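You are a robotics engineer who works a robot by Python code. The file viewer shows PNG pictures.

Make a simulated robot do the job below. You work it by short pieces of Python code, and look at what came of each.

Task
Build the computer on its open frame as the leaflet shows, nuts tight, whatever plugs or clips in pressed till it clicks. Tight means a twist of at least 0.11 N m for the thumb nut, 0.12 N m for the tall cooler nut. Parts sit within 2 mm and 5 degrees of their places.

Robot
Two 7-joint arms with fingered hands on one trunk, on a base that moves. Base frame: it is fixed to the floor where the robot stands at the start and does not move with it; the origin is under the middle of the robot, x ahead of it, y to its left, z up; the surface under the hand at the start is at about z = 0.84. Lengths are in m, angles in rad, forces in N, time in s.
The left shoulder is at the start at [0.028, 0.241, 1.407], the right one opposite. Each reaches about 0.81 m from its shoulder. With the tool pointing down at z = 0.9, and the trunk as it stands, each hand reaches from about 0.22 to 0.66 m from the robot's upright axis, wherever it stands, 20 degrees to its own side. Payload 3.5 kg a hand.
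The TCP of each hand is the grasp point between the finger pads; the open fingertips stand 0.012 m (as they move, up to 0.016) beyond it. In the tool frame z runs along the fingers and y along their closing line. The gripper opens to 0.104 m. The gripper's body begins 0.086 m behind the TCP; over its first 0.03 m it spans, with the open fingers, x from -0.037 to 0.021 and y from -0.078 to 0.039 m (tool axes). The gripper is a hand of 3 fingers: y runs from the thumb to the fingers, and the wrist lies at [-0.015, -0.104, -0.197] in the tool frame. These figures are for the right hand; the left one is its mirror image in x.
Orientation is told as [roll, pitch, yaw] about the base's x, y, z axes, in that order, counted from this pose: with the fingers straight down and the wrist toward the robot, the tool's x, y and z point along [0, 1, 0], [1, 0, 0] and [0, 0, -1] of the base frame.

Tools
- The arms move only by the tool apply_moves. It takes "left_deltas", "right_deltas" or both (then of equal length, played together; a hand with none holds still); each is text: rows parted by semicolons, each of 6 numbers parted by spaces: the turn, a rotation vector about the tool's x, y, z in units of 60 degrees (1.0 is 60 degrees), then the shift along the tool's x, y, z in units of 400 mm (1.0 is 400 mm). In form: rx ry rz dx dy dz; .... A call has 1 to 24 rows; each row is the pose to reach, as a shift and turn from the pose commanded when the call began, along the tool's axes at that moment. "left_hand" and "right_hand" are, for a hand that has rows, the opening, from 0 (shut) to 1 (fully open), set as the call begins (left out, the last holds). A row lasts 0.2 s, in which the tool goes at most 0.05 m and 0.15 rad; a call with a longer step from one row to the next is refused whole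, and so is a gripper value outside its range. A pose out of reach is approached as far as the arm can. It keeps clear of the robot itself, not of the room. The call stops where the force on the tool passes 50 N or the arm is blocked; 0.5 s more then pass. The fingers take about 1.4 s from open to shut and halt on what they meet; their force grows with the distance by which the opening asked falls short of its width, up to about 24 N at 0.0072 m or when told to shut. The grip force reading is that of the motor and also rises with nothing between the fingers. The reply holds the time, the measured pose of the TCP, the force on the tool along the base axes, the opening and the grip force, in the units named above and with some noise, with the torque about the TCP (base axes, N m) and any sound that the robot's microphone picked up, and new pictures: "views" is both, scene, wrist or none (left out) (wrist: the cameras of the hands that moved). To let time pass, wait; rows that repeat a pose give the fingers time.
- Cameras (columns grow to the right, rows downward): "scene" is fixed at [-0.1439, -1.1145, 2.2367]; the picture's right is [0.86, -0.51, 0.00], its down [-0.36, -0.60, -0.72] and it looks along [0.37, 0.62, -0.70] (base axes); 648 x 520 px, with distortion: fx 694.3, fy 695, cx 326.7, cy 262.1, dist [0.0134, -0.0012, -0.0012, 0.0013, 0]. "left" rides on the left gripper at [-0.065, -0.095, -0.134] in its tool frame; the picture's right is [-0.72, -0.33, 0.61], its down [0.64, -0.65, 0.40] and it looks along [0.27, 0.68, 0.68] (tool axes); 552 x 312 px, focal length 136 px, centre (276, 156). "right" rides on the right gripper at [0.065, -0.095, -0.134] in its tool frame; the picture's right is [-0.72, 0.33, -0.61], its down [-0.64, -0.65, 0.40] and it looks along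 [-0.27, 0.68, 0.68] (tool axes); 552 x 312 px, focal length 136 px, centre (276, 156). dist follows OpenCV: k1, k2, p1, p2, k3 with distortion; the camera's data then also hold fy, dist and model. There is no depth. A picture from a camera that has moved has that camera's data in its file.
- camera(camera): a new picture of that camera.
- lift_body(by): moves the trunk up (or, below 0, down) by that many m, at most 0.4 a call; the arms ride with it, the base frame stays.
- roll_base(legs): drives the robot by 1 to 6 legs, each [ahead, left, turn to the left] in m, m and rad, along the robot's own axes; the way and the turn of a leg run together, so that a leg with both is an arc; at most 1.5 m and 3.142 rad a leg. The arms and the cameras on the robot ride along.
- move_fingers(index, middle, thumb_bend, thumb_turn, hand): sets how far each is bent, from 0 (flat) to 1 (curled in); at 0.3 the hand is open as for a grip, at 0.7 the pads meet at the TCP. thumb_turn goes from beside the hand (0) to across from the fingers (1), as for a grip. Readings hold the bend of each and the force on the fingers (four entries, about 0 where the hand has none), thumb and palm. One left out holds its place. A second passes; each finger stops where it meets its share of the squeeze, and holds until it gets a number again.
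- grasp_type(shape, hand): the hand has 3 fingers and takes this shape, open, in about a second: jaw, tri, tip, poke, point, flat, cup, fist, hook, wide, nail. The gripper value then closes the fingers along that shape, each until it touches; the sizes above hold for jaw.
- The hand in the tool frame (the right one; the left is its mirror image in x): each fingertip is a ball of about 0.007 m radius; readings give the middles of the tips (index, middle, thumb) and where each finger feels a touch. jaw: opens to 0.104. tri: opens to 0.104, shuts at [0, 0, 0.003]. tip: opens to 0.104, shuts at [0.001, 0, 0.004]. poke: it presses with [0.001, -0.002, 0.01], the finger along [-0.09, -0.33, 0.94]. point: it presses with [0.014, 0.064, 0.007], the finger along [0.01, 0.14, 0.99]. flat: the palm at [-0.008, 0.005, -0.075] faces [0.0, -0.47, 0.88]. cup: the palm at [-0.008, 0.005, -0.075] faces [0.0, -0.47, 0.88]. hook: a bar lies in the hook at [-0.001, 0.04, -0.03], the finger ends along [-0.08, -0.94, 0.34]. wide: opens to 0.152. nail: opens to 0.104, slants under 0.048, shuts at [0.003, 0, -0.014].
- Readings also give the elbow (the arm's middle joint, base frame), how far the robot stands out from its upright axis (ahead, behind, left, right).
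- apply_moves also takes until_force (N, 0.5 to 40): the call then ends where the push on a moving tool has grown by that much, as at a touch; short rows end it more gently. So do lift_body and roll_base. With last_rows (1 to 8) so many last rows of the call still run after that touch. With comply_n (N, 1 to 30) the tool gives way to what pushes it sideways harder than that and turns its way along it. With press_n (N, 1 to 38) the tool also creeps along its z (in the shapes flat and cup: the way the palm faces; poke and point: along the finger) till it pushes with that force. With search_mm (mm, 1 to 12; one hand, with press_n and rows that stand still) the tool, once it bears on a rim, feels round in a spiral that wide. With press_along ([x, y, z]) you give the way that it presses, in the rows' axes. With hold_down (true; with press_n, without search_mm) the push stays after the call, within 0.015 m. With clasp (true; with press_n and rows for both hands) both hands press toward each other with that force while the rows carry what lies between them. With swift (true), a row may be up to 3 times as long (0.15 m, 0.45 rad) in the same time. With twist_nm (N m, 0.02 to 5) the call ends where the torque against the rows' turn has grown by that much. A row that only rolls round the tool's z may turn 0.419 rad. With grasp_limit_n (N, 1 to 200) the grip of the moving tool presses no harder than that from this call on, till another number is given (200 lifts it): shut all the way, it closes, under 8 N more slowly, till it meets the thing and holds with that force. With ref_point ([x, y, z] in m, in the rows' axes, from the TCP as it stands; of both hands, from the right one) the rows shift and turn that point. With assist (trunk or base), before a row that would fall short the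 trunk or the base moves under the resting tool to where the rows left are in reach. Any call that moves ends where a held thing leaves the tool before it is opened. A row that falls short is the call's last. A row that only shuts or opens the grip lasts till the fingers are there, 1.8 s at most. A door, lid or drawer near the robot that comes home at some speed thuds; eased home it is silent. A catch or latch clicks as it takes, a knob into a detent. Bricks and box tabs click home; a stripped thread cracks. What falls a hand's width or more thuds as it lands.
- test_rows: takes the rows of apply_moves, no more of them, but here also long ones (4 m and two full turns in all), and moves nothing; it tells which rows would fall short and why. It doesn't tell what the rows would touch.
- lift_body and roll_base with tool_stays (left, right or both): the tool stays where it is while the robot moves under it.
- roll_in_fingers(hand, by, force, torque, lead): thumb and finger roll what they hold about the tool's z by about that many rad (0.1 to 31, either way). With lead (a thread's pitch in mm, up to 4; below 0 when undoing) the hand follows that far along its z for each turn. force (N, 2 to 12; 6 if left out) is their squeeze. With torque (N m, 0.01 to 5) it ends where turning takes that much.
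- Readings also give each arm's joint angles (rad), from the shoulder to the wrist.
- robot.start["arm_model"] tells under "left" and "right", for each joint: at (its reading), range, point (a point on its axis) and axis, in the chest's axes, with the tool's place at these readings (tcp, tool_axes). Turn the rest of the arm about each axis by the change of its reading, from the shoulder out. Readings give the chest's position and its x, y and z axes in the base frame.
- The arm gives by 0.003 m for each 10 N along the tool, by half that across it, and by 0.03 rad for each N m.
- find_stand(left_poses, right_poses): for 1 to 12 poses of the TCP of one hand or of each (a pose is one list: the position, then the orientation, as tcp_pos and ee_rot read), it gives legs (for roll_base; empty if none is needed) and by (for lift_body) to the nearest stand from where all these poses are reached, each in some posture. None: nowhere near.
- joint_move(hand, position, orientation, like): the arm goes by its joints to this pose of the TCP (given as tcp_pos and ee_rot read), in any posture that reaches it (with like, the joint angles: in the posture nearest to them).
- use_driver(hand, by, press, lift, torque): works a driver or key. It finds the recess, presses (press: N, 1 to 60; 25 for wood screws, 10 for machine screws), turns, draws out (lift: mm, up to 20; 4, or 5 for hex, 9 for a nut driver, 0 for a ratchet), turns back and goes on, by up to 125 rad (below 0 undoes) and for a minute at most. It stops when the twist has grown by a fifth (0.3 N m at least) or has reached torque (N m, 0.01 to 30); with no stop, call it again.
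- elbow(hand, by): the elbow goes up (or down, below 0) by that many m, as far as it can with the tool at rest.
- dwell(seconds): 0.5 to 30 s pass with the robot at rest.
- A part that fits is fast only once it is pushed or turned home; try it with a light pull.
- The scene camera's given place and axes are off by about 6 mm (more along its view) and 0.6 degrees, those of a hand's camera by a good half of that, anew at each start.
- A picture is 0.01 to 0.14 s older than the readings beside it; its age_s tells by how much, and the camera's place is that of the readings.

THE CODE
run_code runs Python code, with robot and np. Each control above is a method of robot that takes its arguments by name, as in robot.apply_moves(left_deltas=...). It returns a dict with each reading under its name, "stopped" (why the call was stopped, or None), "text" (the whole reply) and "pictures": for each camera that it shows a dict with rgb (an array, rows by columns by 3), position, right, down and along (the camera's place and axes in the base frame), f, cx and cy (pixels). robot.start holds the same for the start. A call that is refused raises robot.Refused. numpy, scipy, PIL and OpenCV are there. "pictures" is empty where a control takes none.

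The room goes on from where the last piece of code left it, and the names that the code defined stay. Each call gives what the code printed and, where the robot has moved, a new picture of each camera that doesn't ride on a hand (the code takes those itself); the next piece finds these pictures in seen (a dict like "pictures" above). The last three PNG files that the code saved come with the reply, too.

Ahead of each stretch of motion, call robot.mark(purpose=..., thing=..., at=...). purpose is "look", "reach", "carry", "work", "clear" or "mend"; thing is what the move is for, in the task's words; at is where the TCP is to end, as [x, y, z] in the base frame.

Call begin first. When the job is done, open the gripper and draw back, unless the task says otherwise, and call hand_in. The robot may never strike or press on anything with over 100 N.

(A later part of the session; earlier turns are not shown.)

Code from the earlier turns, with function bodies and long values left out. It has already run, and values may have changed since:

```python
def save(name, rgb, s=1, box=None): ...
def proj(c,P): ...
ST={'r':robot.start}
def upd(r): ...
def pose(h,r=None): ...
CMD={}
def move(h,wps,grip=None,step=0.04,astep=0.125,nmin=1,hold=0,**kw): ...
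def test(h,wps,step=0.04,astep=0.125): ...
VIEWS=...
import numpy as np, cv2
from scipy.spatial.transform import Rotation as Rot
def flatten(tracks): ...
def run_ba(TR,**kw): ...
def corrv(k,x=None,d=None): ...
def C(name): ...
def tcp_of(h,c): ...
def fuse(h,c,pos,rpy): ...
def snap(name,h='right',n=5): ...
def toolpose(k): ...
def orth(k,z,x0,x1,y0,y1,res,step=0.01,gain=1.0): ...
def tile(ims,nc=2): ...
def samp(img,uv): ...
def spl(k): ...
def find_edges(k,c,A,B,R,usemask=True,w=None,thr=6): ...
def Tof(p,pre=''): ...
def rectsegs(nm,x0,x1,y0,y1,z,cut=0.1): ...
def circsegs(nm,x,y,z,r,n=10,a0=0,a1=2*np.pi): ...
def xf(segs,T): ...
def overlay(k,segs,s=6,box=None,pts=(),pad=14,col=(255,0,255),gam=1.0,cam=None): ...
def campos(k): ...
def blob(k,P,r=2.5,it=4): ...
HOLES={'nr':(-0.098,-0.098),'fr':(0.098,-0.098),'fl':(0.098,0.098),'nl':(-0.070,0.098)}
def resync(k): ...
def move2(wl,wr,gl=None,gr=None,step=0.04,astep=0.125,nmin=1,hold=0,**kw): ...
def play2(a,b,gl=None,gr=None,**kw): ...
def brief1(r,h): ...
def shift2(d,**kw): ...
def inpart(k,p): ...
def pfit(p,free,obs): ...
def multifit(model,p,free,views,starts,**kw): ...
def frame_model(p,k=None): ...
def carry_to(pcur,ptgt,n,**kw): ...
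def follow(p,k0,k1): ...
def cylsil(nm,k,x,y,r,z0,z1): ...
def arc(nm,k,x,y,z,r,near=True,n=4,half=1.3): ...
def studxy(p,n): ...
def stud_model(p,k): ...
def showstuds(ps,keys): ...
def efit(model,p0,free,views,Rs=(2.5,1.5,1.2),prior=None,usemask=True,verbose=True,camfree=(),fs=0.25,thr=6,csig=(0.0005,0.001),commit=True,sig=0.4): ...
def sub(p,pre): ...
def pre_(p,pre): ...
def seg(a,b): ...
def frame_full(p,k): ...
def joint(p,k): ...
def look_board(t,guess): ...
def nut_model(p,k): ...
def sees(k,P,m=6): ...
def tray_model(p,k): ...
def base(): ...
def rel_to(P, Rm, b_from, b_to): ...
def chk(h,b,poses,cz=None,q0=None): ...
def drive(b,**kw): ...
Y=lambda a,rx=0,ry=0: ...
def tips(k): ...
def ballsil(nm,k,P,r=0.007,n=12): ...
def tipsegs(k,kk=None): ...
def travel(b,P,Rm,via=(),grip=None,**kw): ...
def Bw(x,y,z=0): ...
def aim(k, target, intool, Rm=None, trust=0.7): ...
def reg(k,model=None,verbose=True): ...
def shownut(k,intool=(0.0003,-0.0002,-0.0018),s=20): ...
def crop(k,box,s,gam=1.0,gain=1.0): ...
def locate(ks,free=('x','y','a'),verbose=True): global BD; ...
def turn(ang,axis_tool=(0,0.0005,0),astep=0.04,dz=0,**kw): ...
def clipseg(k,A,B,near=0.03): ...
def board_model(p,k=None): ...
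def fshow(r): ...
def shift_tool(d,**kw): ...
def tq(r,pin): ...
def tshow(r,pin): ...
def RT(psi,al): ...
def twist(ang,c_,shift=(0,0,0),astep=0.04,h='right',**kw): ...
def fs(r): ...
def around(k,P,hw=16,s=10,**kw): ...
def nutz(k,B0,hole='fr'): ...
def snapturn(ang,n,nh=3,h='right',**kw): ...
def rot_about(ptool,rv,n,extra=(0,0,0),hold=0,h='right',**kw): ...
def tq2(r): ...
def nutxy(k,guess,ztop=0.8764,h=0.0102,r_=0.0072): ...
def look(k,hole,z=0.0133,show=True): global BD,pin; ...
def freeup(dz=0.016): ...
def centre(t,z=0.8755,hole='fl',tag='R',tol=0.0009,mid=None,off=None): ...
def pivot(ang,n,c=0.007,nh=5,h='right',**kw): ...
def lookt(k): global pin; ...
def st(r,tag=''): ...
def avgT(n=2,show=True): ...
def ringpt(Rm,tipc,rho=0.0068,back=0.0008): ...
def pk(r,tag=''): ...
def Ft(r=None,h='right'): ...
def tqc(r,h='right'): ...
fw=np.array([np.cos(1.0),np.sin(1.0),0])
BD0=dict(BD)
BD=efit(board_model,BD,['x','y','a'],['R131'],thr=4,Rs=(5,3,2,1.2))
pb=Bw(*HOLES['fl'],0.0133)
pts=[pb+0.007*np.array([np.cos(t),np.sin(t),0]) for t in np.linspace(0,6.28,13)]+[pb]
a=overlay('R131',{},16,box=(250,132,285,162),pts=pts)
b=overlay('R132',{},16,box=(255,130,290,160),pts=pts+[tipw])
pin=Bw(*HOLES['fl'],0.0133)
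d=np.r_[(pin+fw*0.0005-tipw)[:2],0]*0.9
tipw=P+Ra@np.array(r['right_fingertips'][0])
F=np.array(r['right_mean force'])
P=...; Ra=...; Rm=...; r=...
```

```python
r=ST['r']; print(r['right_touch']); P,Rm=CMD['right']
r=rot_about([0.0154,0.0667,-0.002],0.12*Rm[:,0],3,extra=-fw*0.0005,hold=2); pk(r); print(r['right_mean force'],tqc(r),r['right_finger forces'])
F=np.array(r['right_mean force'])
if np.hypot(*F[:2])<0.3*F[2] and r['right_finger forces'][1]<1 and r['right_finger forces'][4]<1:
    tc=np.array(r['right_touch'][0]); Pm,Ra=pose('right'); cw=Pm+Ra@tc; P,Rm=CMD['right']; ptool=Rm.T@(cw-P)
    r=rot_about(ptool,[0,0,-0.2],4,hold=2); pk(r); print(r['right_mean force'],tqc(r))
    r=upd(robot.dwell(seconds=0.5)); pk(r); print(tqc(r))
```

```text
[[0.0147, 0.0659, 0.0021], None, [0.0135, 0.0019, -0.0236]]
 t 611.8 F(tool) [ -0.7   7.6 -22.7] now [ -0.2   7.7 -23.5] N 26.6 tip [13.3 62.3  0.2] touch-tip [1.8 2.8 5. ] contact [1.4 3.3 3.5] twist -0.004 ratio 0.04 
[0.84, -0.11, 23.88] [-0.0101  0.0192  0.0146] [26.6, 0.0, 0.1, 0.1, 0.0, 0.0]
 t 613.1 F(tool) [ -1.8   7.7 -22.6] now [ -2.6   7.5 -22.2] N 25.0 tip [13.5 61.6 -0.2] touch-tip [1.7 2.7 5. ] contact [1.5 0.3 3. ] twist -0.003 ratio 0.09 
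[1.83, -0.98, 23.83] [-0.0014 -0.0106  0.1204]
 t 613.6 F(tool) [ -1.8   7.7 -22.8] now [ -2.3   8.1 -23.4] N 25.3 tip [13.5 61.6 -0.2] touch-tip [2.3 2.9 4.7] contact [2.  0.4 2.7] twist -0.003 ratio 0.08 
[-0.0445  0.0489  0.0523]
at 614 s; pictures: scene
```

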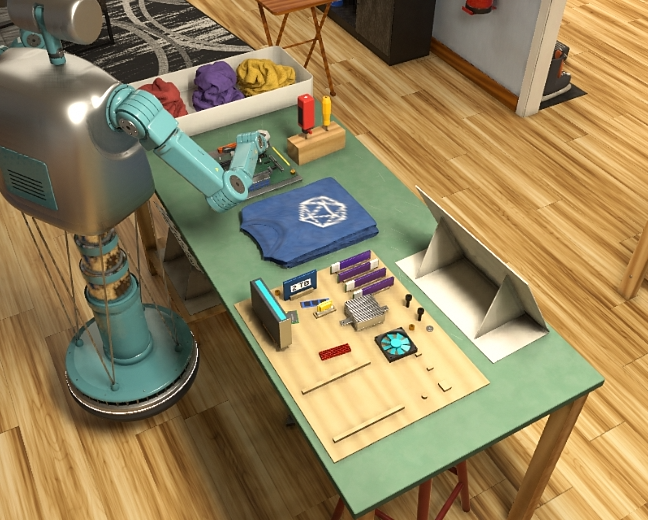

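```python
L=[]
for i in range(5):
    r=upd(robot.dwell(seconds=0.5)); P,Rm=pose('right',r); T=np.array(r['right_ft_torque']); F=np.array(r['right_wrist_force']); Fm=np.array(r['right_mean force'])
    L.append(np.r_[T,F,Fm,tq(r,pin),T[2]-np.cross(pin-P,Fm)[2]]); print(L[-1].round(3))
print(np.mean(L,0).round(3),np.std(L,0).round(3),pin-P)
```

```text
[ 1.33  -0.77  -0.1    1.6   -0.4   24.     1.73  -1.56  23.65  -0.001  0.045]
[ 1.34  -0.73  -0.1    2.5   -1.7   23.     2.11  -1.57  23.75   0.091  0.066]
[ 1.34  -0.76  -0.12   1.1   -0.7   23.9    1.32  -1.41  23.32  -0.038 -0.002]
[ 1.35  -0.77  -0.08   1.4   -1.2   23.6    1.94  -1.61  24.36   0.035  0.078]
[ 1.33  -0.74  -0.13   1.2   -1.7   24.7    1.47  -1.84  23.53  -0.009  0.01 ]
[ 1.338 -0.754 -0.106  1.56  -1.14  23.84   1.714 -1.598 23.722  0.016  0.039] [0.007 0.016 0.017 0.5   0.524 0.554 0.291 0.139 0.35  0.044 0.031] [0.0334 0.0537 0.0178]
at 616 s; pictures: scene
```

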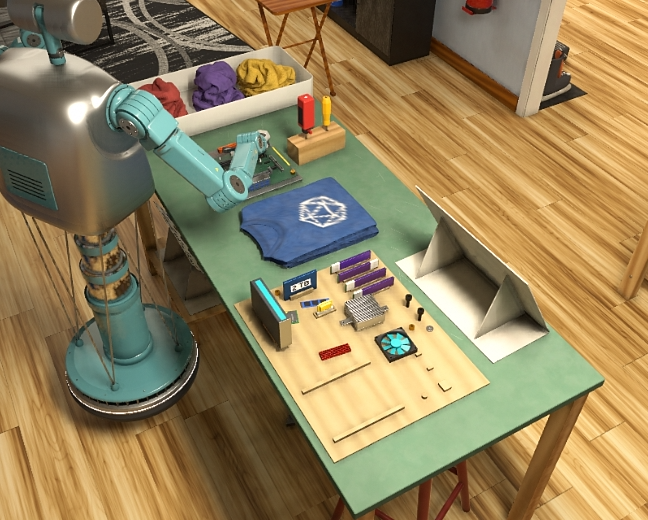

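```python
P,Rm=CMD['right']; F=np.array(ST['r']['right_mean force'])
r=rot_about([0.0135,0.062,0.0],-0.12*Rm[:,0],3,extra=np.r_[F[:2]*0.0008,0.007]+fw*0.0015,hold=2)
def ln(r):
    P,Rm=pose('right',r); F=np.array(r['right_mean force']); tp=np.array(r['right_fingertips'][0]); tc=r['right_touch'][0]; xt=np.r_[Rm[:2,0],0]; xt/=np.linalg.norm(xt); yt=np.cross([0,0,-1],xt)
    w=P+Rm@tp-pin
    print('t %.1f Fx %.1f Fy %.1f Fz %.1f ratio %.2f N %.1f th %.1f tip-pin (%.1f %.1f %.1f) tip %s touch %s'%(r['time'],F@xt,F@yt,F[2],np.hypot(*F[:2])/F[2],r['right_finger forces'][0],r['right_finger forces'][4],w@xt*1e3,w@yt*1e3,w[2]*1e3,(tp*1e3).round(1),None if tc is None else ((np.array(tc)-tp)*1e3).round(1)))
    return w@xt,np.hypot(*F[:2])/F[2]
x0,_=ln(r)
for i in range(5):
    r=shift_tool([-0.002 if i else -0.003,0,0],step=0.003,hold=2,quiet=True); x1,ra=ln(r)
    if abs(x1-x0)>0.0025 or r['stopped']: break
```

```text
t 617.2 Fx -0.8 Fy 4.2 Fz 16.3 ratio 0.26 N 18.9 th 0.0 tip-pin (0.2 -1.0 3.8) tip [14.6 62.4  0.1] touch [ 0.3 -1.4  2.5]
t 618.3 Fx 2.1 Fy 3.9 Fz 16.1 ratio 0.28 N 19.0 th 0.1 tip-pin (1.0 -1.3 1.7) tip [14.9 62.9 -0.4] touch [ 0.8 -0.2  2.5]
t 619.2 Fx 4.5 Fy 2.9 Fz 15.8 ratio 0.34 N 20.5 th 0.0 tip-pin (-0.1 -1.8 1.5) tip [13.8 62.  -0.1] touch [-0.4 -1.   2.9]
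t 619.9 Fx 5.7 Fy 3.1 Fz 15.8 ratio 0.41 N 19.6 th 0.0 tip-pin (-0.0 -1.5 1.7) tip [14.1 63.  -0.8] touch [ 0.  -0.8  1.7]
t 620.7 Fx 7.1 Fy 1.3 Fz 16.9 ratio 0.43 N 18.8 th 0.0 tip-pin (-0.8 -1.6 1.7) tip [15.5 63.  -0.2] touch [-0.6 -0.6  2.3]
t 621.8 Fx 2.8 Fy 0.9 Fz 14.6 ratio 0.20 N 9.8 th 2.9 tip-pin (-13.8 -10.6 -9.4) tip [ 9.  53.2  2.9] touch [-0.4 -0.9  4.2]
at 622 s; pictures: scene
```

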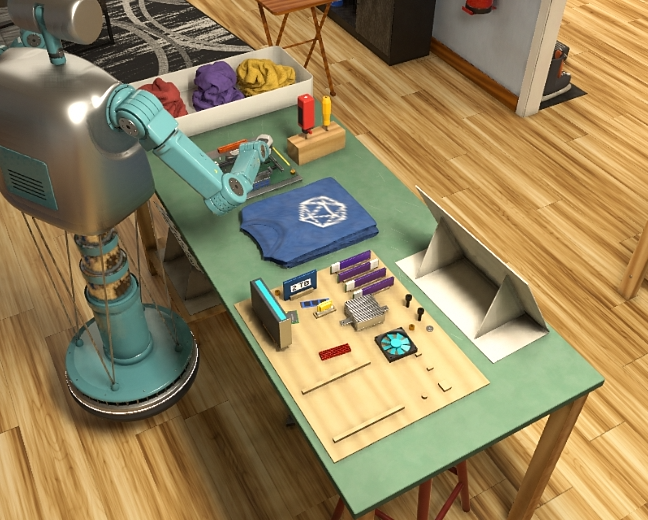

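```python
print(ST['r']['right_finger forces'],ST['r']['right_touch'])
P,Rm=CMD['right']; Pm,_=pose('right')
robot.mark(purpose='clear',thing='thumb nut',at=[0.69,0.68,0.915])
r=move('right',[(np.r_[Pm[:2],P[2]+0.025],Rm),(np.array([0.685,0.675,0.915]),Y(0.9))],step=0.015); fs(r)
snap('R134'); BD=efit(board_model,BD,['x','y','a'],['R134'],thr=4,Rs=(8,5,3,2,1.2))
save('a.png',overlay('R134',board_model(BD),4,box=(120,90,390,290),pts=[Bw(*HOLES['fl'],0.0133)]))
```

```text
[9.8, 0.0, 0.1, 0.1, 2.9, 0.0] [[0.0086, 0.0523, 0.0071], None, [0.0142, 0.0031, -0.0233]]
t 623.5 stop: None | P [0.6863 0.6742 0.9157] rpy [-0.005  0.     0.905] F [-0.5, -0.4, 0.1] T [0.03, -0.02, -0.01] w 0.0959 gf 0.1 [0.0, 0.0, 0.0, 0.1, 0.1, 0.0]
    right joints allow a turn about the tool's z of : [2.269, -1.222]
   tips [[13.7, 61.7, 0.1], [-8.7, -7.2, -56.7], [18.4, 30.7, -26.7]] T [0.03, -0.02, -0.01] touch []
n 244 med px 0.155 x=0.5971(0.0) y=0.5996(0.0) a=0.0168(0.8)
at 623 s; pictures: scene, a.png
```

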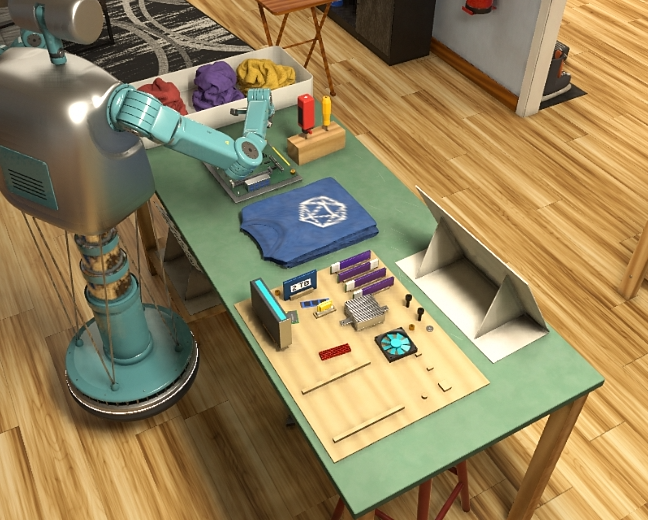

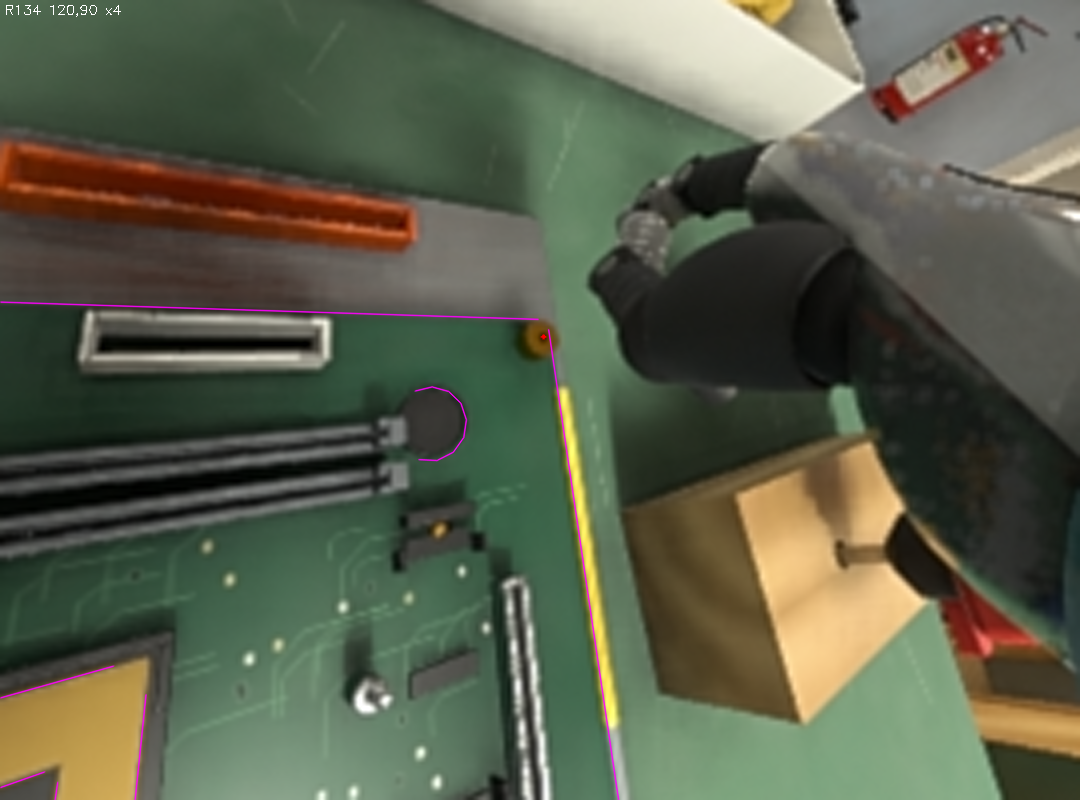

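```python
ims=[]
cands=[]
for k,(h,c) in VIEWS.items():
    if h=='scene': continue
    for nm,P in [('tall1',(0.69,-0.146,0.875)),('N4',(0.656,-0.2158,0.86))]:
        d=np.linalg.norm(np.array(c['position'])-P)
        u=proj(C(k),np.array(P)); u=np.ravel(u)
        if d<0.3 and 10<u[0]<540 and 10<u[1]<300 and (np.array(P)-c['position'])@np.array(c['along'])>0: cands.append((round(d,3),k,nm,u.round(0)))
cands.sort(key=lambda t:t[0]); print(cands[:14])
for d,k,nm,u in [c_ for c_ in cands if c_[2]=='tall1'][:4]:
    ims.append(crop(k,(int(u[0])-22,int(u[1])-20,int(u[0])+22,int(u[1])+20),12,gam=0.6))
save('a.png',tile(ims))
save('b.png',crop('S82',(270,80,360,170),9))
```

```text
[]
Traceback (most recent call last):
  File "code189", line 12, in <module>
    save('a.png',tile(ims))
                 ~~~~^^^^^
  File "code29", line 29, in tile
    H=max(i.shape[0] for i in ims);W=max(i.shape[1] for i in ims); nr=-(-len(ims)//nc); o=np.zeros((H*nr,W*nc,3),np.uint8)
ValueError: max() iterable argument is empty
at 623 s; pictures: none, as the robot has not moved
```

```python
print(list(VIEWS.keys()))
cands=[]
for k,(h,c) in VIEWS.items():
    if h=='scene': continue
    for nm,P in [('tall1',(0.69,-0.146,0.875))]:
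        d=np.linalg.norm(np.array(c['position'])-P)
        u=np.ravel(proj(C(k),np.array(P)))
        if d<0.6 and 10<u[0]<540 and 10<u[1]<300 and (np.array(P)-c['position'])@np.array(c['along'])>0: cands.append((round(d,3),k,nm,u.round(0)))
cands.sort(key=lambda t:t[0]); print(cands[:14])
ims=[crop(k,(int(u[0])-22,int(u[1])-20,int(u[0])+22,int(u[1])+20),12,gam=0.6) for d,k,nm,u in cands[:4]]
save('a.png',tile(ims))
snap('S134','scene',8); save('b.png',tile([crop('S134',(280,85,355,170),7),crop('S134',(385,280,450,350),8,gam=0.7)]))
```

```text
['R00', 'L00', 'R1', 'L1', 'R2', 'L2', 'V4', 'V12', 'V11', 'V10', 'V9', 'S', 'R3', 'L3', 'R4', 'L4', 'R5', 'L5', 'R6', 'L6', 'R7', 'R8', 'R9', 'L9', 'R10', 'L10', 'L11', 'R11', 'S11', 'L12', 'R12', 'L13', 'R13', 'L14', 'R14', 'S14', 'L15', 'R15', 'L16', 'R16', 'L17', 'R17', 'L18', 'R18', 'L19', 'R19', 'L20', 'R20', 'L21', 'R21', 'L22', 'R22', 'L23', 'R23', 'L24', 'R24', 'L25', 'R25', 'R26', 'R27', 'R28', 'R29', 'R30', 'R31', 'R32', 'R33', 'R34', 'R34b', 'R35', 'R36', 'R37', 'S37', 'R38', 'R39', 'R40', 'R41', 'R42', 'S42', 'R43', 'R44', 'R45', 'R46', 'R47', 'R48', 'R49', 'R50', 'R51', 'R52', 'R53', 'R54', 'R55', 'R56', 'R57', 'R58', 'R59', 'R60', 'R61', 'R62', 'R63', 'R64', 'R65', 'R66', 'R67', 'R68', 'R69', 'R70', 'R71', 'R72', 'R73', 'R74', 'R75', 'R76', 'R77', 'R78', 'R79', 'R80', 'R81', 'R82', 'S82', 'R83', 'R84', 'R85', 'R86', 'R87', 'R88', 'R89', 'R90', 'R91', 'R92', 'R93', 'R94', 'R95', 'R96', 'R97', 'R98', 'R99', 'R100', 'R101', 'R102', 'R103', 'R104', 'R105', 'R107', 'R108a', 'R109', 'R110', 'R111', 'R112', 'R113', 'R114', 'R115', 'R116a', 'R116b', 'R117', 'R118', 'L118', 'R119', 'R120', 'R121', 'R122', 'R123', 'R124', 'R125', 'R126', 'R127', 'R128', 'R129', 'R130', 'R131', 'R132', 'R133', 'R134']
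[(np.float64(0.367), 'R28', 'tall1', array([373., 226.])), (np.float64(0.367), 'R29', 'tall1', array([374., 227.])), (np.float64(0.376), 'V11', 'tall1', array([76., 27.])), (np.float64(0.376), 'R30', 'tall1', array([361., 228.])), (np.float64(0.377), 'R27', 'tall1', array([360., 226.])), (np.float64(0.396), 'V10', 'tall1', array([158.,  71.])), (np.float64(0.436), 'R26', 'tall1', array([316., 229.])), (np.float64(0.442), 'V9', 'tall1', array([203., 103.])), (np.float64(0.537), 'R7', 'tall1', array([362., 168.])), (np.float64(0.537), 'R8', 'tall1', array([362., 168.])), (np.float64(0.538), 'R12', 'tall1', array([363., 169.])), (np.float64(0.539), 'R10', 'tall1', array([362., 168.])), (np.float64(0.541), 'R11', 'tall1', array([361., 166.])), (np.float64(0.545), 'R13', 'tall1', array([356., 171.]))]
at 623 s; pictures: a.png, b.png
```

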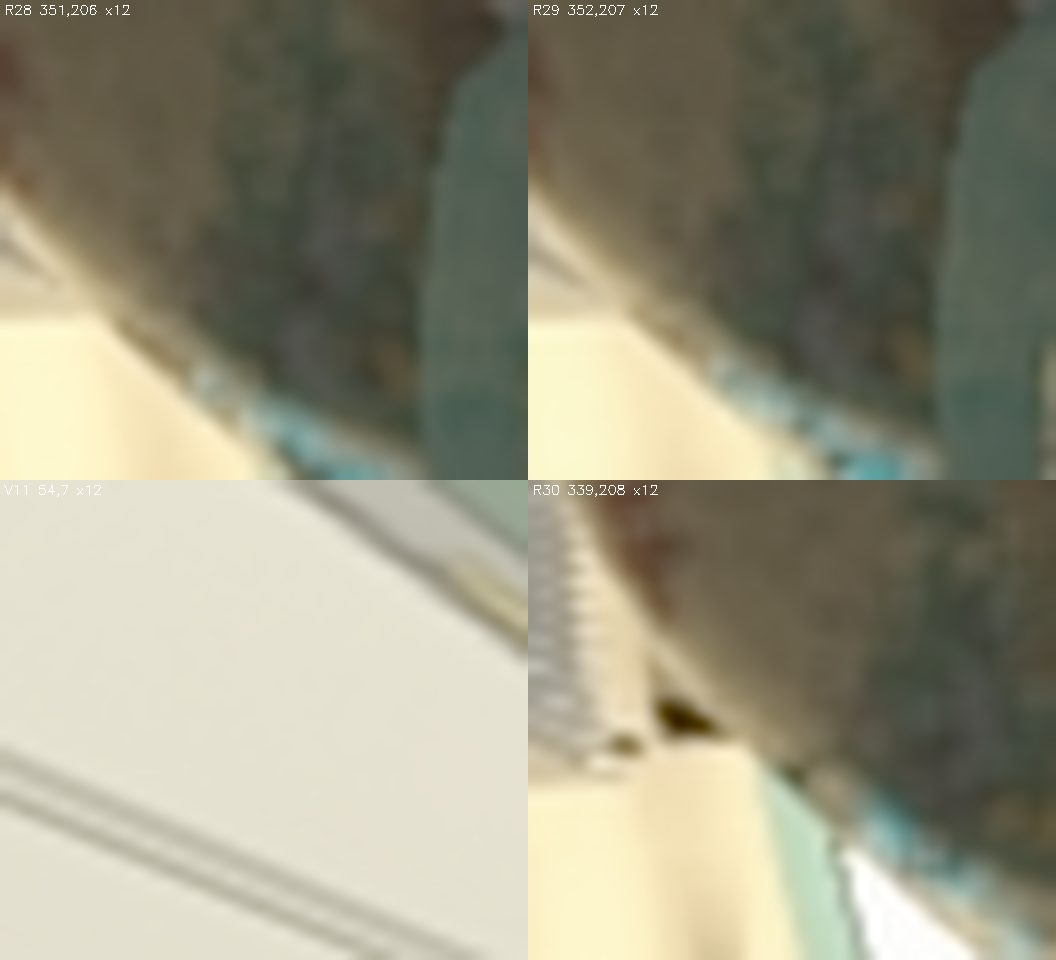

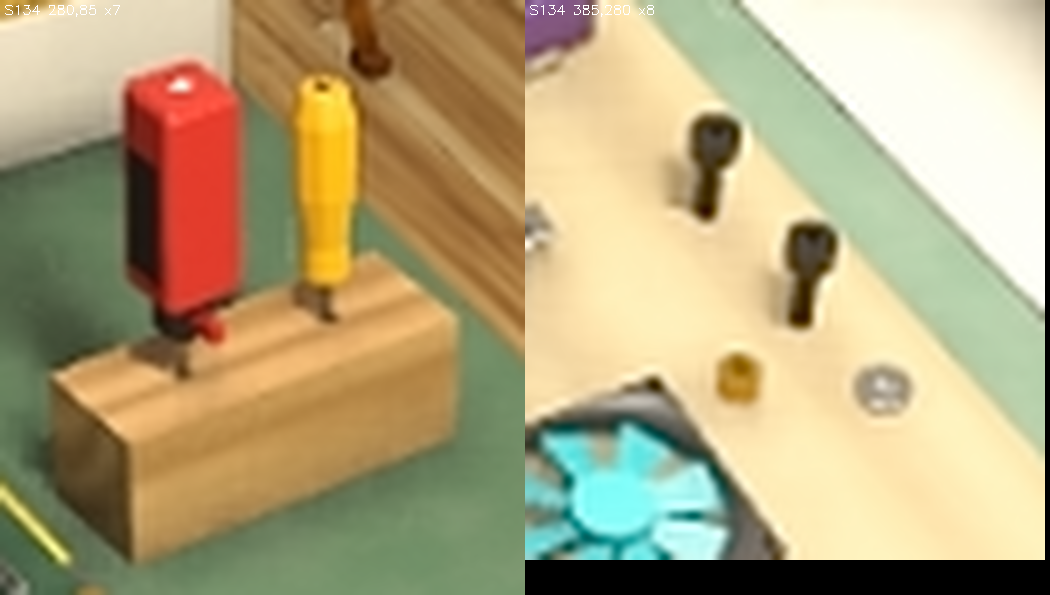

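```python
L=[]
tg={'fr':Bw(*HOLES['fr'],0.0133),'fl':Bw(*HOLES['fl'],0.0133),'N1':np.array([0.4116,0.0675,0.8607]),'N4':np.array([0.656,-0.2158,0.8607])}
for k,(h,c) in VIEWS.items():
    if h=='scene': continue
    try: cc=C(k)
    except Exception: continue
    for nm,P in tg.items():
        if (P-np.array(c['position']))@np.array(c['along'])<0.01: continue
        u=np.ravel(proj(cc,P))
        if not(5<u[0]<547 and 5<u[1]<307): continue
        J=np.c_[np.ravel(proj(cc,P+[0.001,0,0]))-u,np.ravel(proj(cc,P+[0,0.001,0]))-u]; s=np.linalg.svd(J)[1]
        L.append((round(s[1],2),round(s[0],2),k,nm,u.round(0)))
L.sort(key=lambda t:-t[0])
for l in L[:30]: print(l)
```

```text
(np.float64(0.97), np.float64(2.63), 'R41', 'fl', array([51., 46.]))
(np.float64(0.96), np.float64(2.64), 'R42', 'fl', array([51., 45.]))
(np.float64(0.93), np.float64(2.57), 'R66', 'fl', array([54., 37.]))
(np.float64(0.93), np.float64(2.58), 'R67', 'fl', array([53., 36.]))
(np.float64(0.77), np.float64(1.91), 'R111', 'fr', array([462., 199.]))
(np.float64(0.77), np.float64(1.87), 'R112', 'fr', array([458., 198.]))
(np.float64(0.77), np.float64(1.87), 'R113', 'fr', array([457., 197.]))
(np.float64(0.75), np.float64(1.69), 'R110', 'fr', array([447., 208.]))
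(np.float64(0.74), np.float64(1.23), 'R15', 'N1', array([123., 259.]))
(np.float64(0.74), np.float64(1.23), 'R16', 'N1', array([123., 259.]))
(np.float64(0.74), np.float64(1.23), 'R17', 'N1', array([123., 259.]))
(np.float64(0.73), np.float64(1.22), 'R14', 'N1', array([124., 257.]))
(np.float64(0.68), np.float64(0.83), 'R45', 'fr', array([253., 170.]))
(np.float64(0.67), np.float64(0.81), 'R68', 'fr', array([256., 172.]))
(np.float64(0.61), np.float64(0.78), 'R36', 'fr', array([268., 177.]))
(np.float64(0.6), np.float64(0.77), 'R66', 'fr', array([262., 167.]))
(np.float64(0.6), np.float64(0.77), 'R67', 'fr', array([262., 167.]))
(np.float64(0.59), np.float64(0.77), 'R104', 'fl', array([263., 168.]))
(np.float64(0.58), np.float64(0.76), 'R42', 'fr', array([265., 167.]))
(np.float64(0.58), np.float64(1.53), 'R75', 'fl', array([133.,  30.]))
(np.float64(0.57), np.float64(0.76), 'R41', 'fr', array([265., 167.]))
(np.float64(0.57), np.float64(0.74), 'R102', 'fl', array([263., 169.]))
(np.float64(0.57), np.float64(1.59), 'R131', 'fr', array([322., 296.]))
(np.float64(0.56), np.float64(0.75), 'R75', 'fr', array([265., 162.]))
(np.float64(0.56), np.float64(0.73), 'R91', 'fl', array([267., 171.]))
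(np.float64(0.56), np.float64(0.74), 'R92', 'fl', array([267., 170.]))
(np.float64(0.56), np.float64(0.75), 'R93', 'fl', array([268., 169.]))
(np.float64(0.56), np.float64(0.7), 'R101', 'fl', array([260., 171.]))
(np.float64(0.56), np.float64(0.75), 'R103', 'fl', array([267., 168.]))
(np.float64(0.56), np.float64(0.75), 'R105', 'fl', array([267., 167.]))
at 623 s; pictures: none, as the robot has not moved
```

```python
import cv2
def patch(k,Pc,W=0.012,res=0.0001,yaw=0):
    cc=C(k); n=int(2*W/res); g=(np.arange(n)-n/2+0.5)*res; X,Yy=np.meshgrid(g,-g)
    Pw=np.stack([Pc[0]+X,Pc[1]+Yy,np.full_like(X,Pc[2])],-1).reshape(-1,3); u=np.array(proj(cc,Pw)).reshape(n,n,2).astype(np.float32)
    return cv2.remap(np.asarray(cc['rgb'],np.float32),u[...,0],u[...,1],cv2.INTER_CUBIC)
ims=[]
for k,nm in [('R111','fr'),('R112','fr'),('R110','fr'),('R131','fr'),('R15','N1'),('R14','N1'),('R125','fl'),('R134','fl'),('R118','fl'),('R89','fl'),('R82','fr'),('R91','fl')]:
    P=tg[nm].copy()
    if nm in('fr','fl'):
        try:
            B_=efit(board_model,dict(BD0,x=0.5915,y=0.5875,a=-0.026) if k not in('R131','R134') else BD,['x','y','a'],[k],thr=4,Rs=(8,5,3,2,1.2),verbose=False); sv=BD; BD=B_; P=Bw(*HOLES[nm],0.0133); BD=sv
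        except Exception as e: print(k,e)
    im=patch(k,P,W=0.014); im=np.clip((im/255)**0.8*330,0,255).astype(np.uint8).copy(); cv2.putText(im,k+nm,(3,12),0,0.4,(255,255,255),1); ims.append(im)
save('a.png',tile(ims,4))
```

```text
R111 need at least one array to concatenate
R112 need at least one array to concatenate
code192:13: RuntimeWarning: invalid value encountered in power
  im=patch(k,P,W=0.014); im=np.clip((im/255)**0.8*330,0,255).astype(np.uint8).copy(); cv2.putText(im,k+nm,(3,12),0,0.4,(255,255,255),1); ims.append(im)
code192:13: RuntimeWarning: invalid value encountered in cast
  im=patch(k,P,W=0.014); im=np.clip((im/255)**0.8*330,0,255).astype(np.uint8).copy(); cv2.putText(im,k+nm,(3,12),0,0.4,(255,255,255),1); ims.append(im)
at 623 s; pictures: a.png
```

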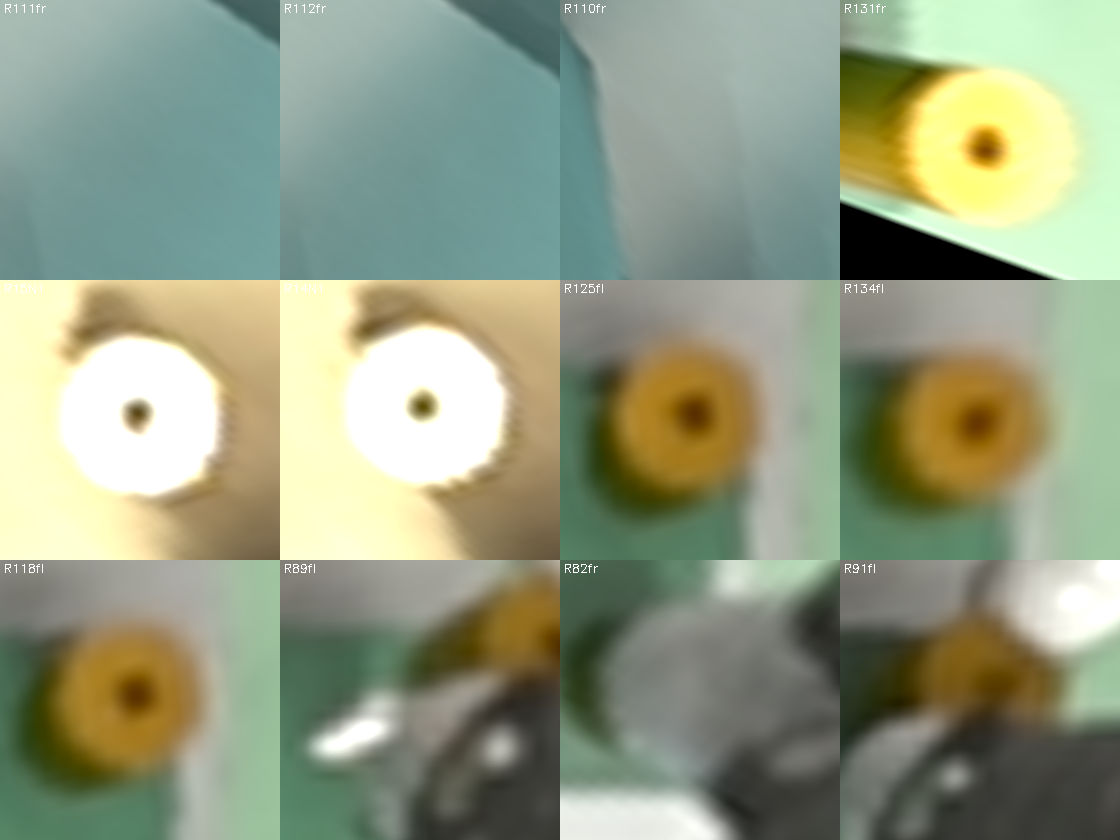

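```python
robot.mark(purpose='reach',thing='thumb nut',at=[0.69,0.64,0.87])
r=upd(robot.move_fingers(thumb_bend=0.3,thumb_turn=0.0,hand='right')); print(r['time'],r['right_fingertips'],r['right_bend'])
pin=Bw(*HOLES['fl'],0.0133); psi=1.35
Rm=Y(psi); Rm=Rot.from_rotvec(-0.36*Rm[:,0]).as_matrix()@Rm; fw=np.array([np.cos(psi),np.sin(psi),0])
tp=np.array(r['right_fingertips'][0]); Pt=pin+[0,0,0.012]-Rm@tp
print(test('right',[(Pt,Rm)]))
r=move('right',[(Pt+[0,0,0.01],Rm),(Pt,Rm)],step=0.015,quiet=True); fs(r)
snap('R135'); locate(['R135']); P,Ra=toolpose('R135'); tipw=P+Ra@np.array(r['right_fingertips'][0]); pin=Bw(*HOLES['fl'],0.0133); print(tipw,pin,CMD['right'][0])
save('a.png',overlay('R135',{},6,box=(200,100,380,240),pts=[tipw,pin]))
```

```text
624.8 [[0.0137, 0.0617, 0.0001], [-0.0087, -0.0072, -0.0567], [0.0517, -0.0487, -0.0065]] [0.29, 1.0, 0.33, 0.66]
every row is in reach
right fingertips at the last pose, as now bent (base frame): [[0.695, 0.699, 0.89], [0.699, 0.612, 0.92], [0.635, 0.603, 0.857]]
   tips [[13.7, 61.7, 0.1], [-8.7, -7.2, -56.7], [90.2, -48.7, -38.9]] T [-0.01, -0.01, 0.0] touch []
n 283 med px 0.256 x=0.5978(0.0) y=0.5986(0.0) a=0.0087(0.9)
[0.6955 0.6989 0.8898] [0.695  0.6974 0.8764] [0.6941 0.6398 0.8668]
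at 626 s; pictures: scene, a.png
```

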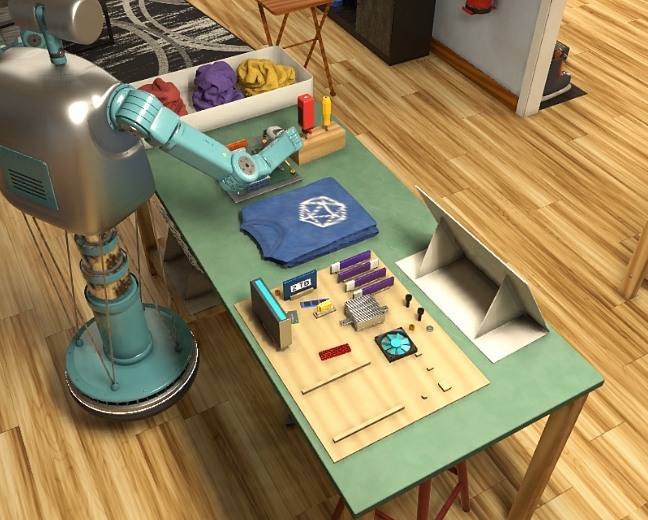

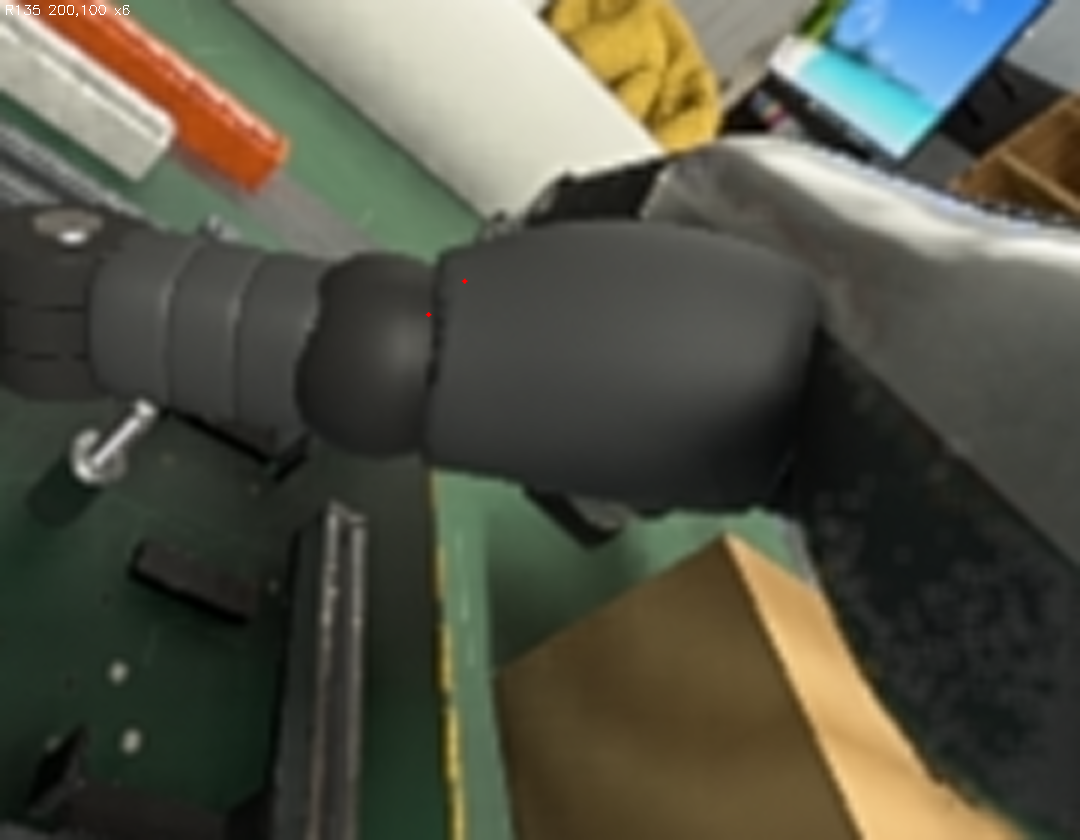

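```python
r=upd(robot.move_fingers(thumb_bend=0.85,thumb_turn=0.0,hand='right')); print(r['time'],r['right_fingertips'],r['right_bend'],r['right_finger forces'])
r=upd(robot.dwell(seconds=0.6)); print(r['time'],r['right_fingertips'],r['right_bend'],r['right_finger forces'])
snap('R136'); locate(['R135','R136']); P,Ra=toolpose('R136'); tipw=P+Ra@np.array(r['right_fingertips'][0]); pin=Bw(*HOLES['fl'],0.0133); print(tipw,pin,P+Ra@np.array(r['right_fingertips'][2]))
save('a.png',overlay('R136',board_model(BD),3,box=(60,60,420,310),pts=[tipw,pin]))
```

```text
627.8 [[0.0137, 0.0617, 0.0001], [-0.0087, -0.0072, -0.0567], [0.0739, 0.0232, -0.0424]] [0.29, 1.0, 0.93, 0.26] [0.0, 0.0, 0.0, 0.0, 0.0, 0.1]
628.4 [[0.0137, 0.0617, 0.0001], [-0.0087, -0.0072, -0.0567], [0.0734, 0.0219, -0.0412]] [0.29, 1.0, 0.92, 0.26] [0.0, 0.0, 0.0, 0.1, 0.1, 0.1]
n 590 med px 0.259 x=0.5979(0.0) y=0.5986(0.0) a=0.0099(0.7)
[0.6958 0.6989 0.8899] [0.695  0.6976 0.8764] [0.6262 0.6614 0.9146]
at 628 s; pictures: scene, a.png
```

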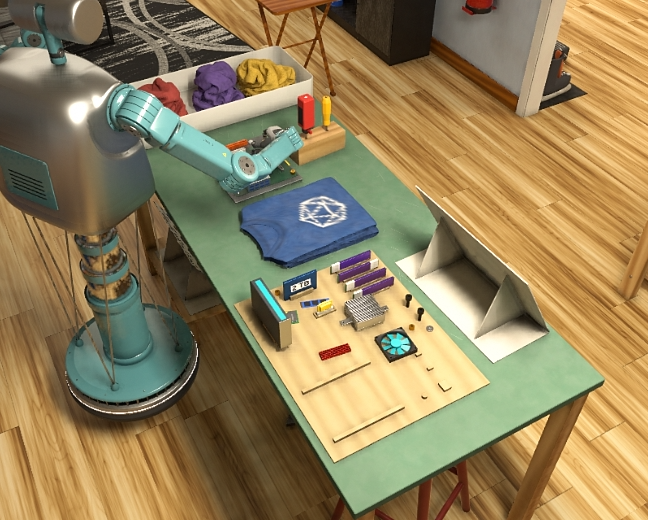

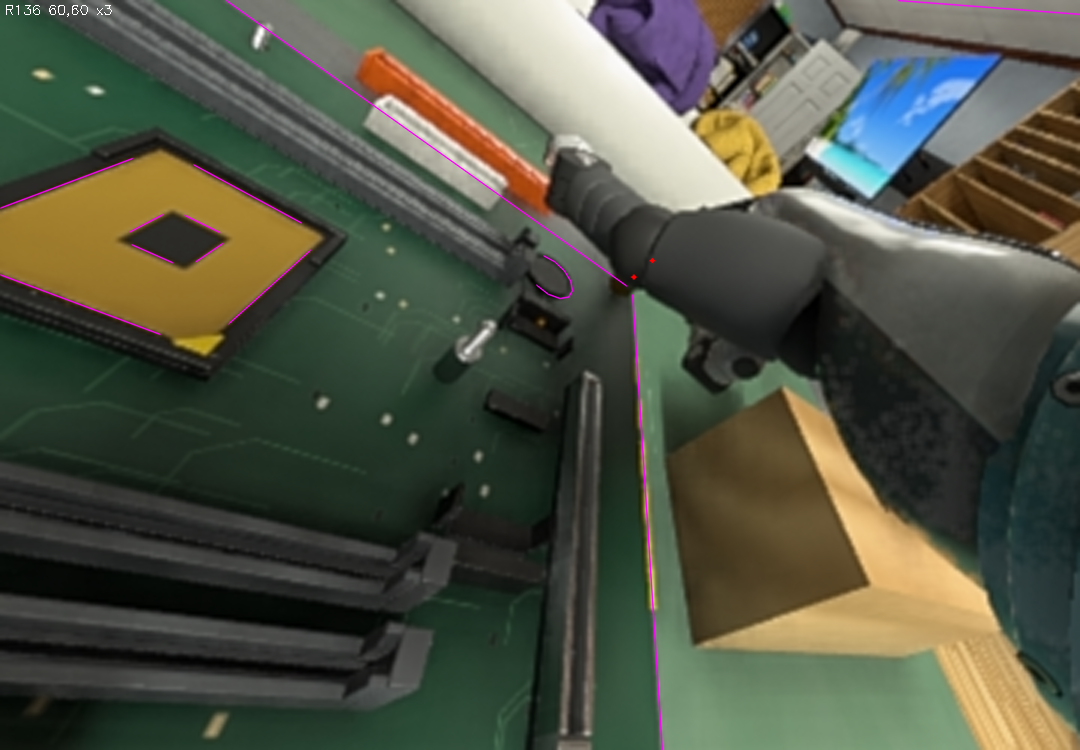

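```python
P,Rm=CMD['right']; d=np.r_[(pin-fw*0.001-tipw)[:2],0]*0.9; print(d)
robot.mark(purpose='work',thing='thumb nut',at=(P+d-[0,0,0.012]).round(3).tolist())
r=move('right',[(P+d-[0,0,0.005],Rm),(P+d-[0,0,0.010],Rm),(P+d-[0,0,0.020]-fw*0.002,Rm)],step=0.003,quiet=True,hold=2); ln(r); print(r['right_finger forces'])
snap('R137'); locate(['R137']); P,Ra=toolpose('R137'); tipw=P+Ra@np.array(r['right_fingertips'][0]); print(tipw,Bw(*HOLES['fl'],0.0133),CMD['right'][0])
```

```text
[-0.0009 -0.0021  0.    ]
t 630.4 Fx 0.4 Fy -1.6 Fz 6.9 ratio 0.24 N 7.1 th 0.0 tip-pin (1.1 2.5 3.1) tip [14.2 67.1 -2.2] touch [-0.2 -2.4  4.2]
[7.1, 0.0, 0.1, 0.1, 0.0, 0.1]
n 291 med px 0.145 x=0.5979(0.0) y=0.5992(0.0) a=0.0140(0.8)
[0.6943 0.6991 0.8794] [0.6945 0.6985 0.8764] [0.6928 0.6358 0.8468]
at 630 s; pictures: scene
```

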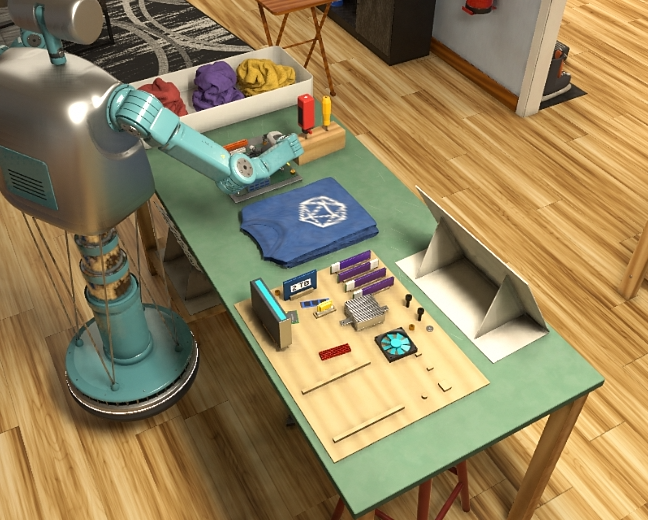

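```python
P,Rm=CMD['right']; pin=Bw(*HOLES['fl'],0.0133)
r=move('right',[(P-fw*0.002+[0,0,-0.018],Rm)],step=0.005,quiet=True,hold=3); ln(r); print(r['right_finger forces'],r['right_ee_rot'])
snap('R138'); locate(['R138']); P,Ra=toolpose('R138'); tipw=P+Ra@np.array(r['right_fingertips'][0]); print(tipw,Bw(*HOLES['fl'],0.0133),CMD['right'][0])
```

```text
t 632.3 Fx 0.5 Fy -7.3 Fz 17.7 ratio 0.42 N 21.7 th 0.0 tip-pin (0.1 1.8 2.4) tip [14.9 74.6 -5.6] touch [ 0.3 -1.3  2.7]
[21.7, 0.1, 0.0, 0.0, 0.0, 0.0] [0.002, -0.413, 1.349]
n 275 med px 0.264 x=0.5971(0.0) y=0.6004(0.1) a=0.0067(1.4)
[0.6947 0.7    0.8789] [0.6944 0.699  0.8764] [0.6923 0.6338 0.8288]
at 632 s; pictures: scene
```

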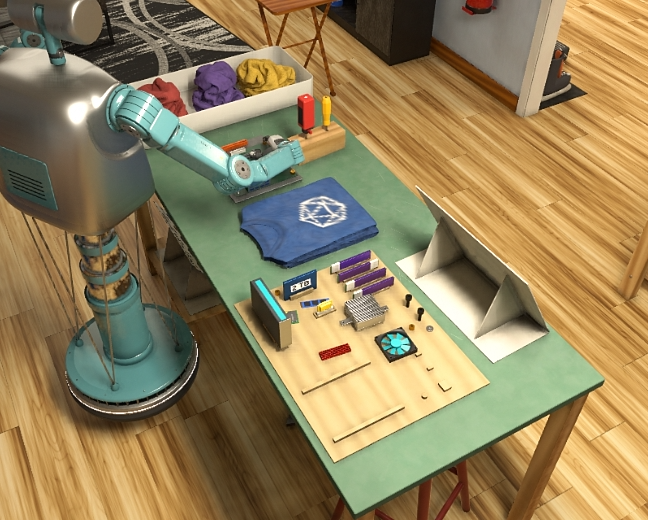

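```python
P,Rm=CMD['right']
r=move('right',[(P-fw*0.008+[0,0,-0.002],Rm)],step=0.004,quiet=True,hold=2); ln(r); print(r['right_finger forces'],r['right_ee_rot'])
F=np.array(r['right_mean force'])
def meanT(n):
    L=[]
    for i in range(n+1):
        r=upd(robot.dwell(seconds=0.5)) if i else ST['r']
        P,Rm=pose('right',r); L.append(r['right_ft_torque'][2]-np.cross(pin-P,np.array(r['right_mean force']))[2])
    print('T',np.round(L,3),'mean %.3f'%np.mean(L)); return np.mean(L)
if np.hypot(*F[:2])<0.25*F[2] and max(r['right_finger forces'][1:])<1:
    Pm,Ra=pose('right'); P,Rm=CMD['right']; ptool=Rm.T@(pin-P)
    r=rot_about(ptool,[0,0,-0.25],5,hold=2); ln(r); meanT(3); ln(ST['r'])
```

```text
t 633.8 Fx -2.5 Fy 2.1 Fz 16.9 ratio 0.19 N 20.9 th 10.5 tip-pin (-1.0 0.6 2.9) tip [16.3 76.4 -8.6] touch [-0.3  0.6  4. ]
[20.9, 0.0, 0.1, 0.0, 10.5, 0.0] [0.009, -0.403, 1.341]
at 634 s; pictures: scene
```

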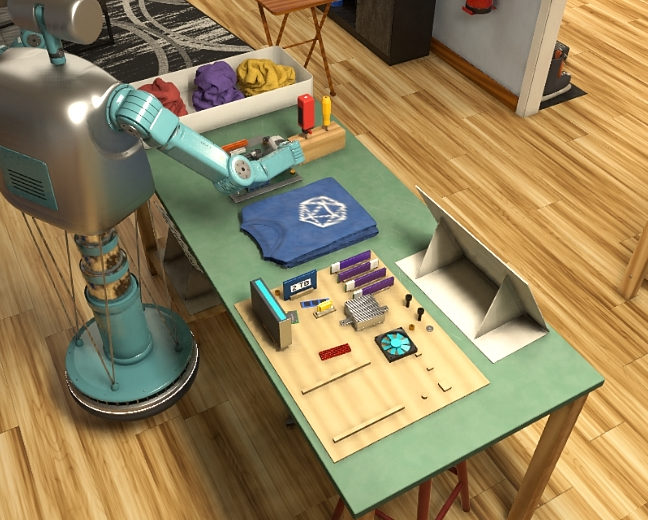

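```python
print(ST['r']['right_touch']); P,Rm=CMD['right']
r=rot_about([0.016,0.076,-0.008],0.16*Rm[:,0],4,extra=-fw*0.002,hold=2); ln(r); print(r['right_finger forces'],r['right_ee_rot'])
F=np.array(r['right_mean force'])
if np.hypot(*F[:2])<0.25*F[2] and max(r['right_finger forces'][1:])<1:
    Pm,Ra=pose('right'); P,Rm=CMD['right']; ptool=Rm.T@(pin-P)
    r=rot_about(ptool,[0,0,-0.25],5,hold=2); ln(r); meanT(3); ln(ST['r'])
```

```text
[[0.016, 0.077, -0.0046], None, [0.0571, -0.0184, -0.056]]
t 635.5 Fx 0.3 Fy 0.8 Fz 15.7 ratio 0.06 N 20.4 th 0.1 tip-pin (1.0 1.3 2.1) tip [15.2 78.7 -8.5] touch [ 0.2 -0.5  2.2]
[20.4, 0.0, 0.0, 0.0, 0.1, 0.0] [0.002, -0.245, 1.345]
t 637.4 Fx 0.3 Fy -0.1 Fz 14.6 ratio 0.02 N 19.3 th 0.0 tip-pin (0.1 0.0 2.5) tip [15.  78.1 -8. ] touch [ 0.1 -0.2  3.6]
T [ 0.016  0.026 -0.014  0.037] mean 0.016
t 638.9 Fx -0.0 Fy -0.4 Fz 15.2 ratio 0.03 N 17.6 th 3.0 tip-pin (1.2 -0.3 1.6) tip [14.2 78.1 -7.3] touch [-0.4 -0.4  2.1]
at 639 s; pictures: scene
```

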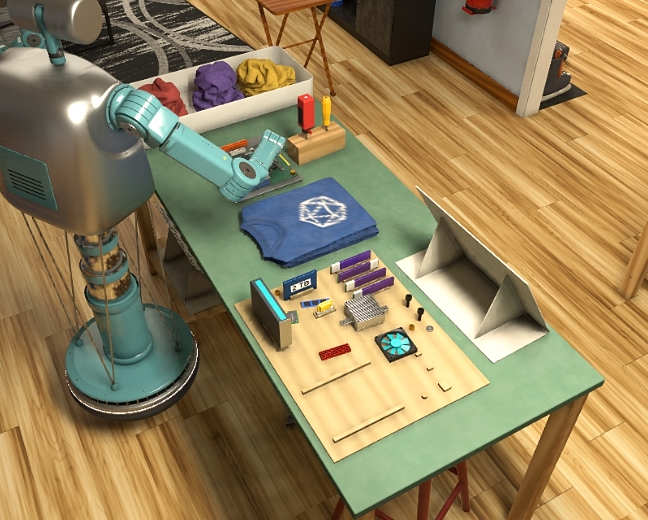

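```python
P,Rm=CMD['right']
robot.mark(purpose='clear',thing='thumb nut',at=[0.694,0.695,0.915])
r=move('right',[(P+[0,0,0.022],Rm),(P+[0,0,0.045],Rm),(np.array([0.694,0.695,0.915]),Y(1.3))],step=0.02,quiet=True)
robot.mark(purpose='reach',thing='thumb nut',at=[0.694,0.697,0.887])
r=upd(robot.grasp_type(shape='jaw',hand='right')); print(r['right_fingertips'],r['right_bend'])
r=move('right',[(np.array([0.694,0.697,0.905]),Y(1.3))],grip=0.0,nmin=8,hold=4,quiet=True); fs(r); print(r['right_bend'],r['right_finger forces'],r['right_finger_force'],r['stopped'])
snap('R139'); BD=efit(board_model,BD,['x','y','a'],['R139'],thr=4,Rs=(5,3,2,1.2))
save('a.png',overlay('R139',board_model(BD),6,box=(200,120,350,240),pts=[Bw(*HOLES['fl'],0.0133)]))
```

```text
[[0.0058, 0.0568, 0.0031], [-0.0116, 0.0534, 0.0049], [0.0045, -0.0558, 0.0025]] [0.31, 0.34, 0.34, 0.96]
   tips [[6.0, 19.0, 4.4], [-10.7, 19.8, 4.2], [-0.5, -25.6, 2.4]] T [0.02, 0.03, -0.02] touch []
[0.6, 0.6, 0.56, 1.0] [0.0, 0.0, 0.0, 0.0, 0.0, 0.0] 0.0 None
n 304 med px 0.102 x=0.5984(0.0) y=0.5996(0.0) a=0.0115(0.5)
at 645 s; pictures: scene, a.png
```

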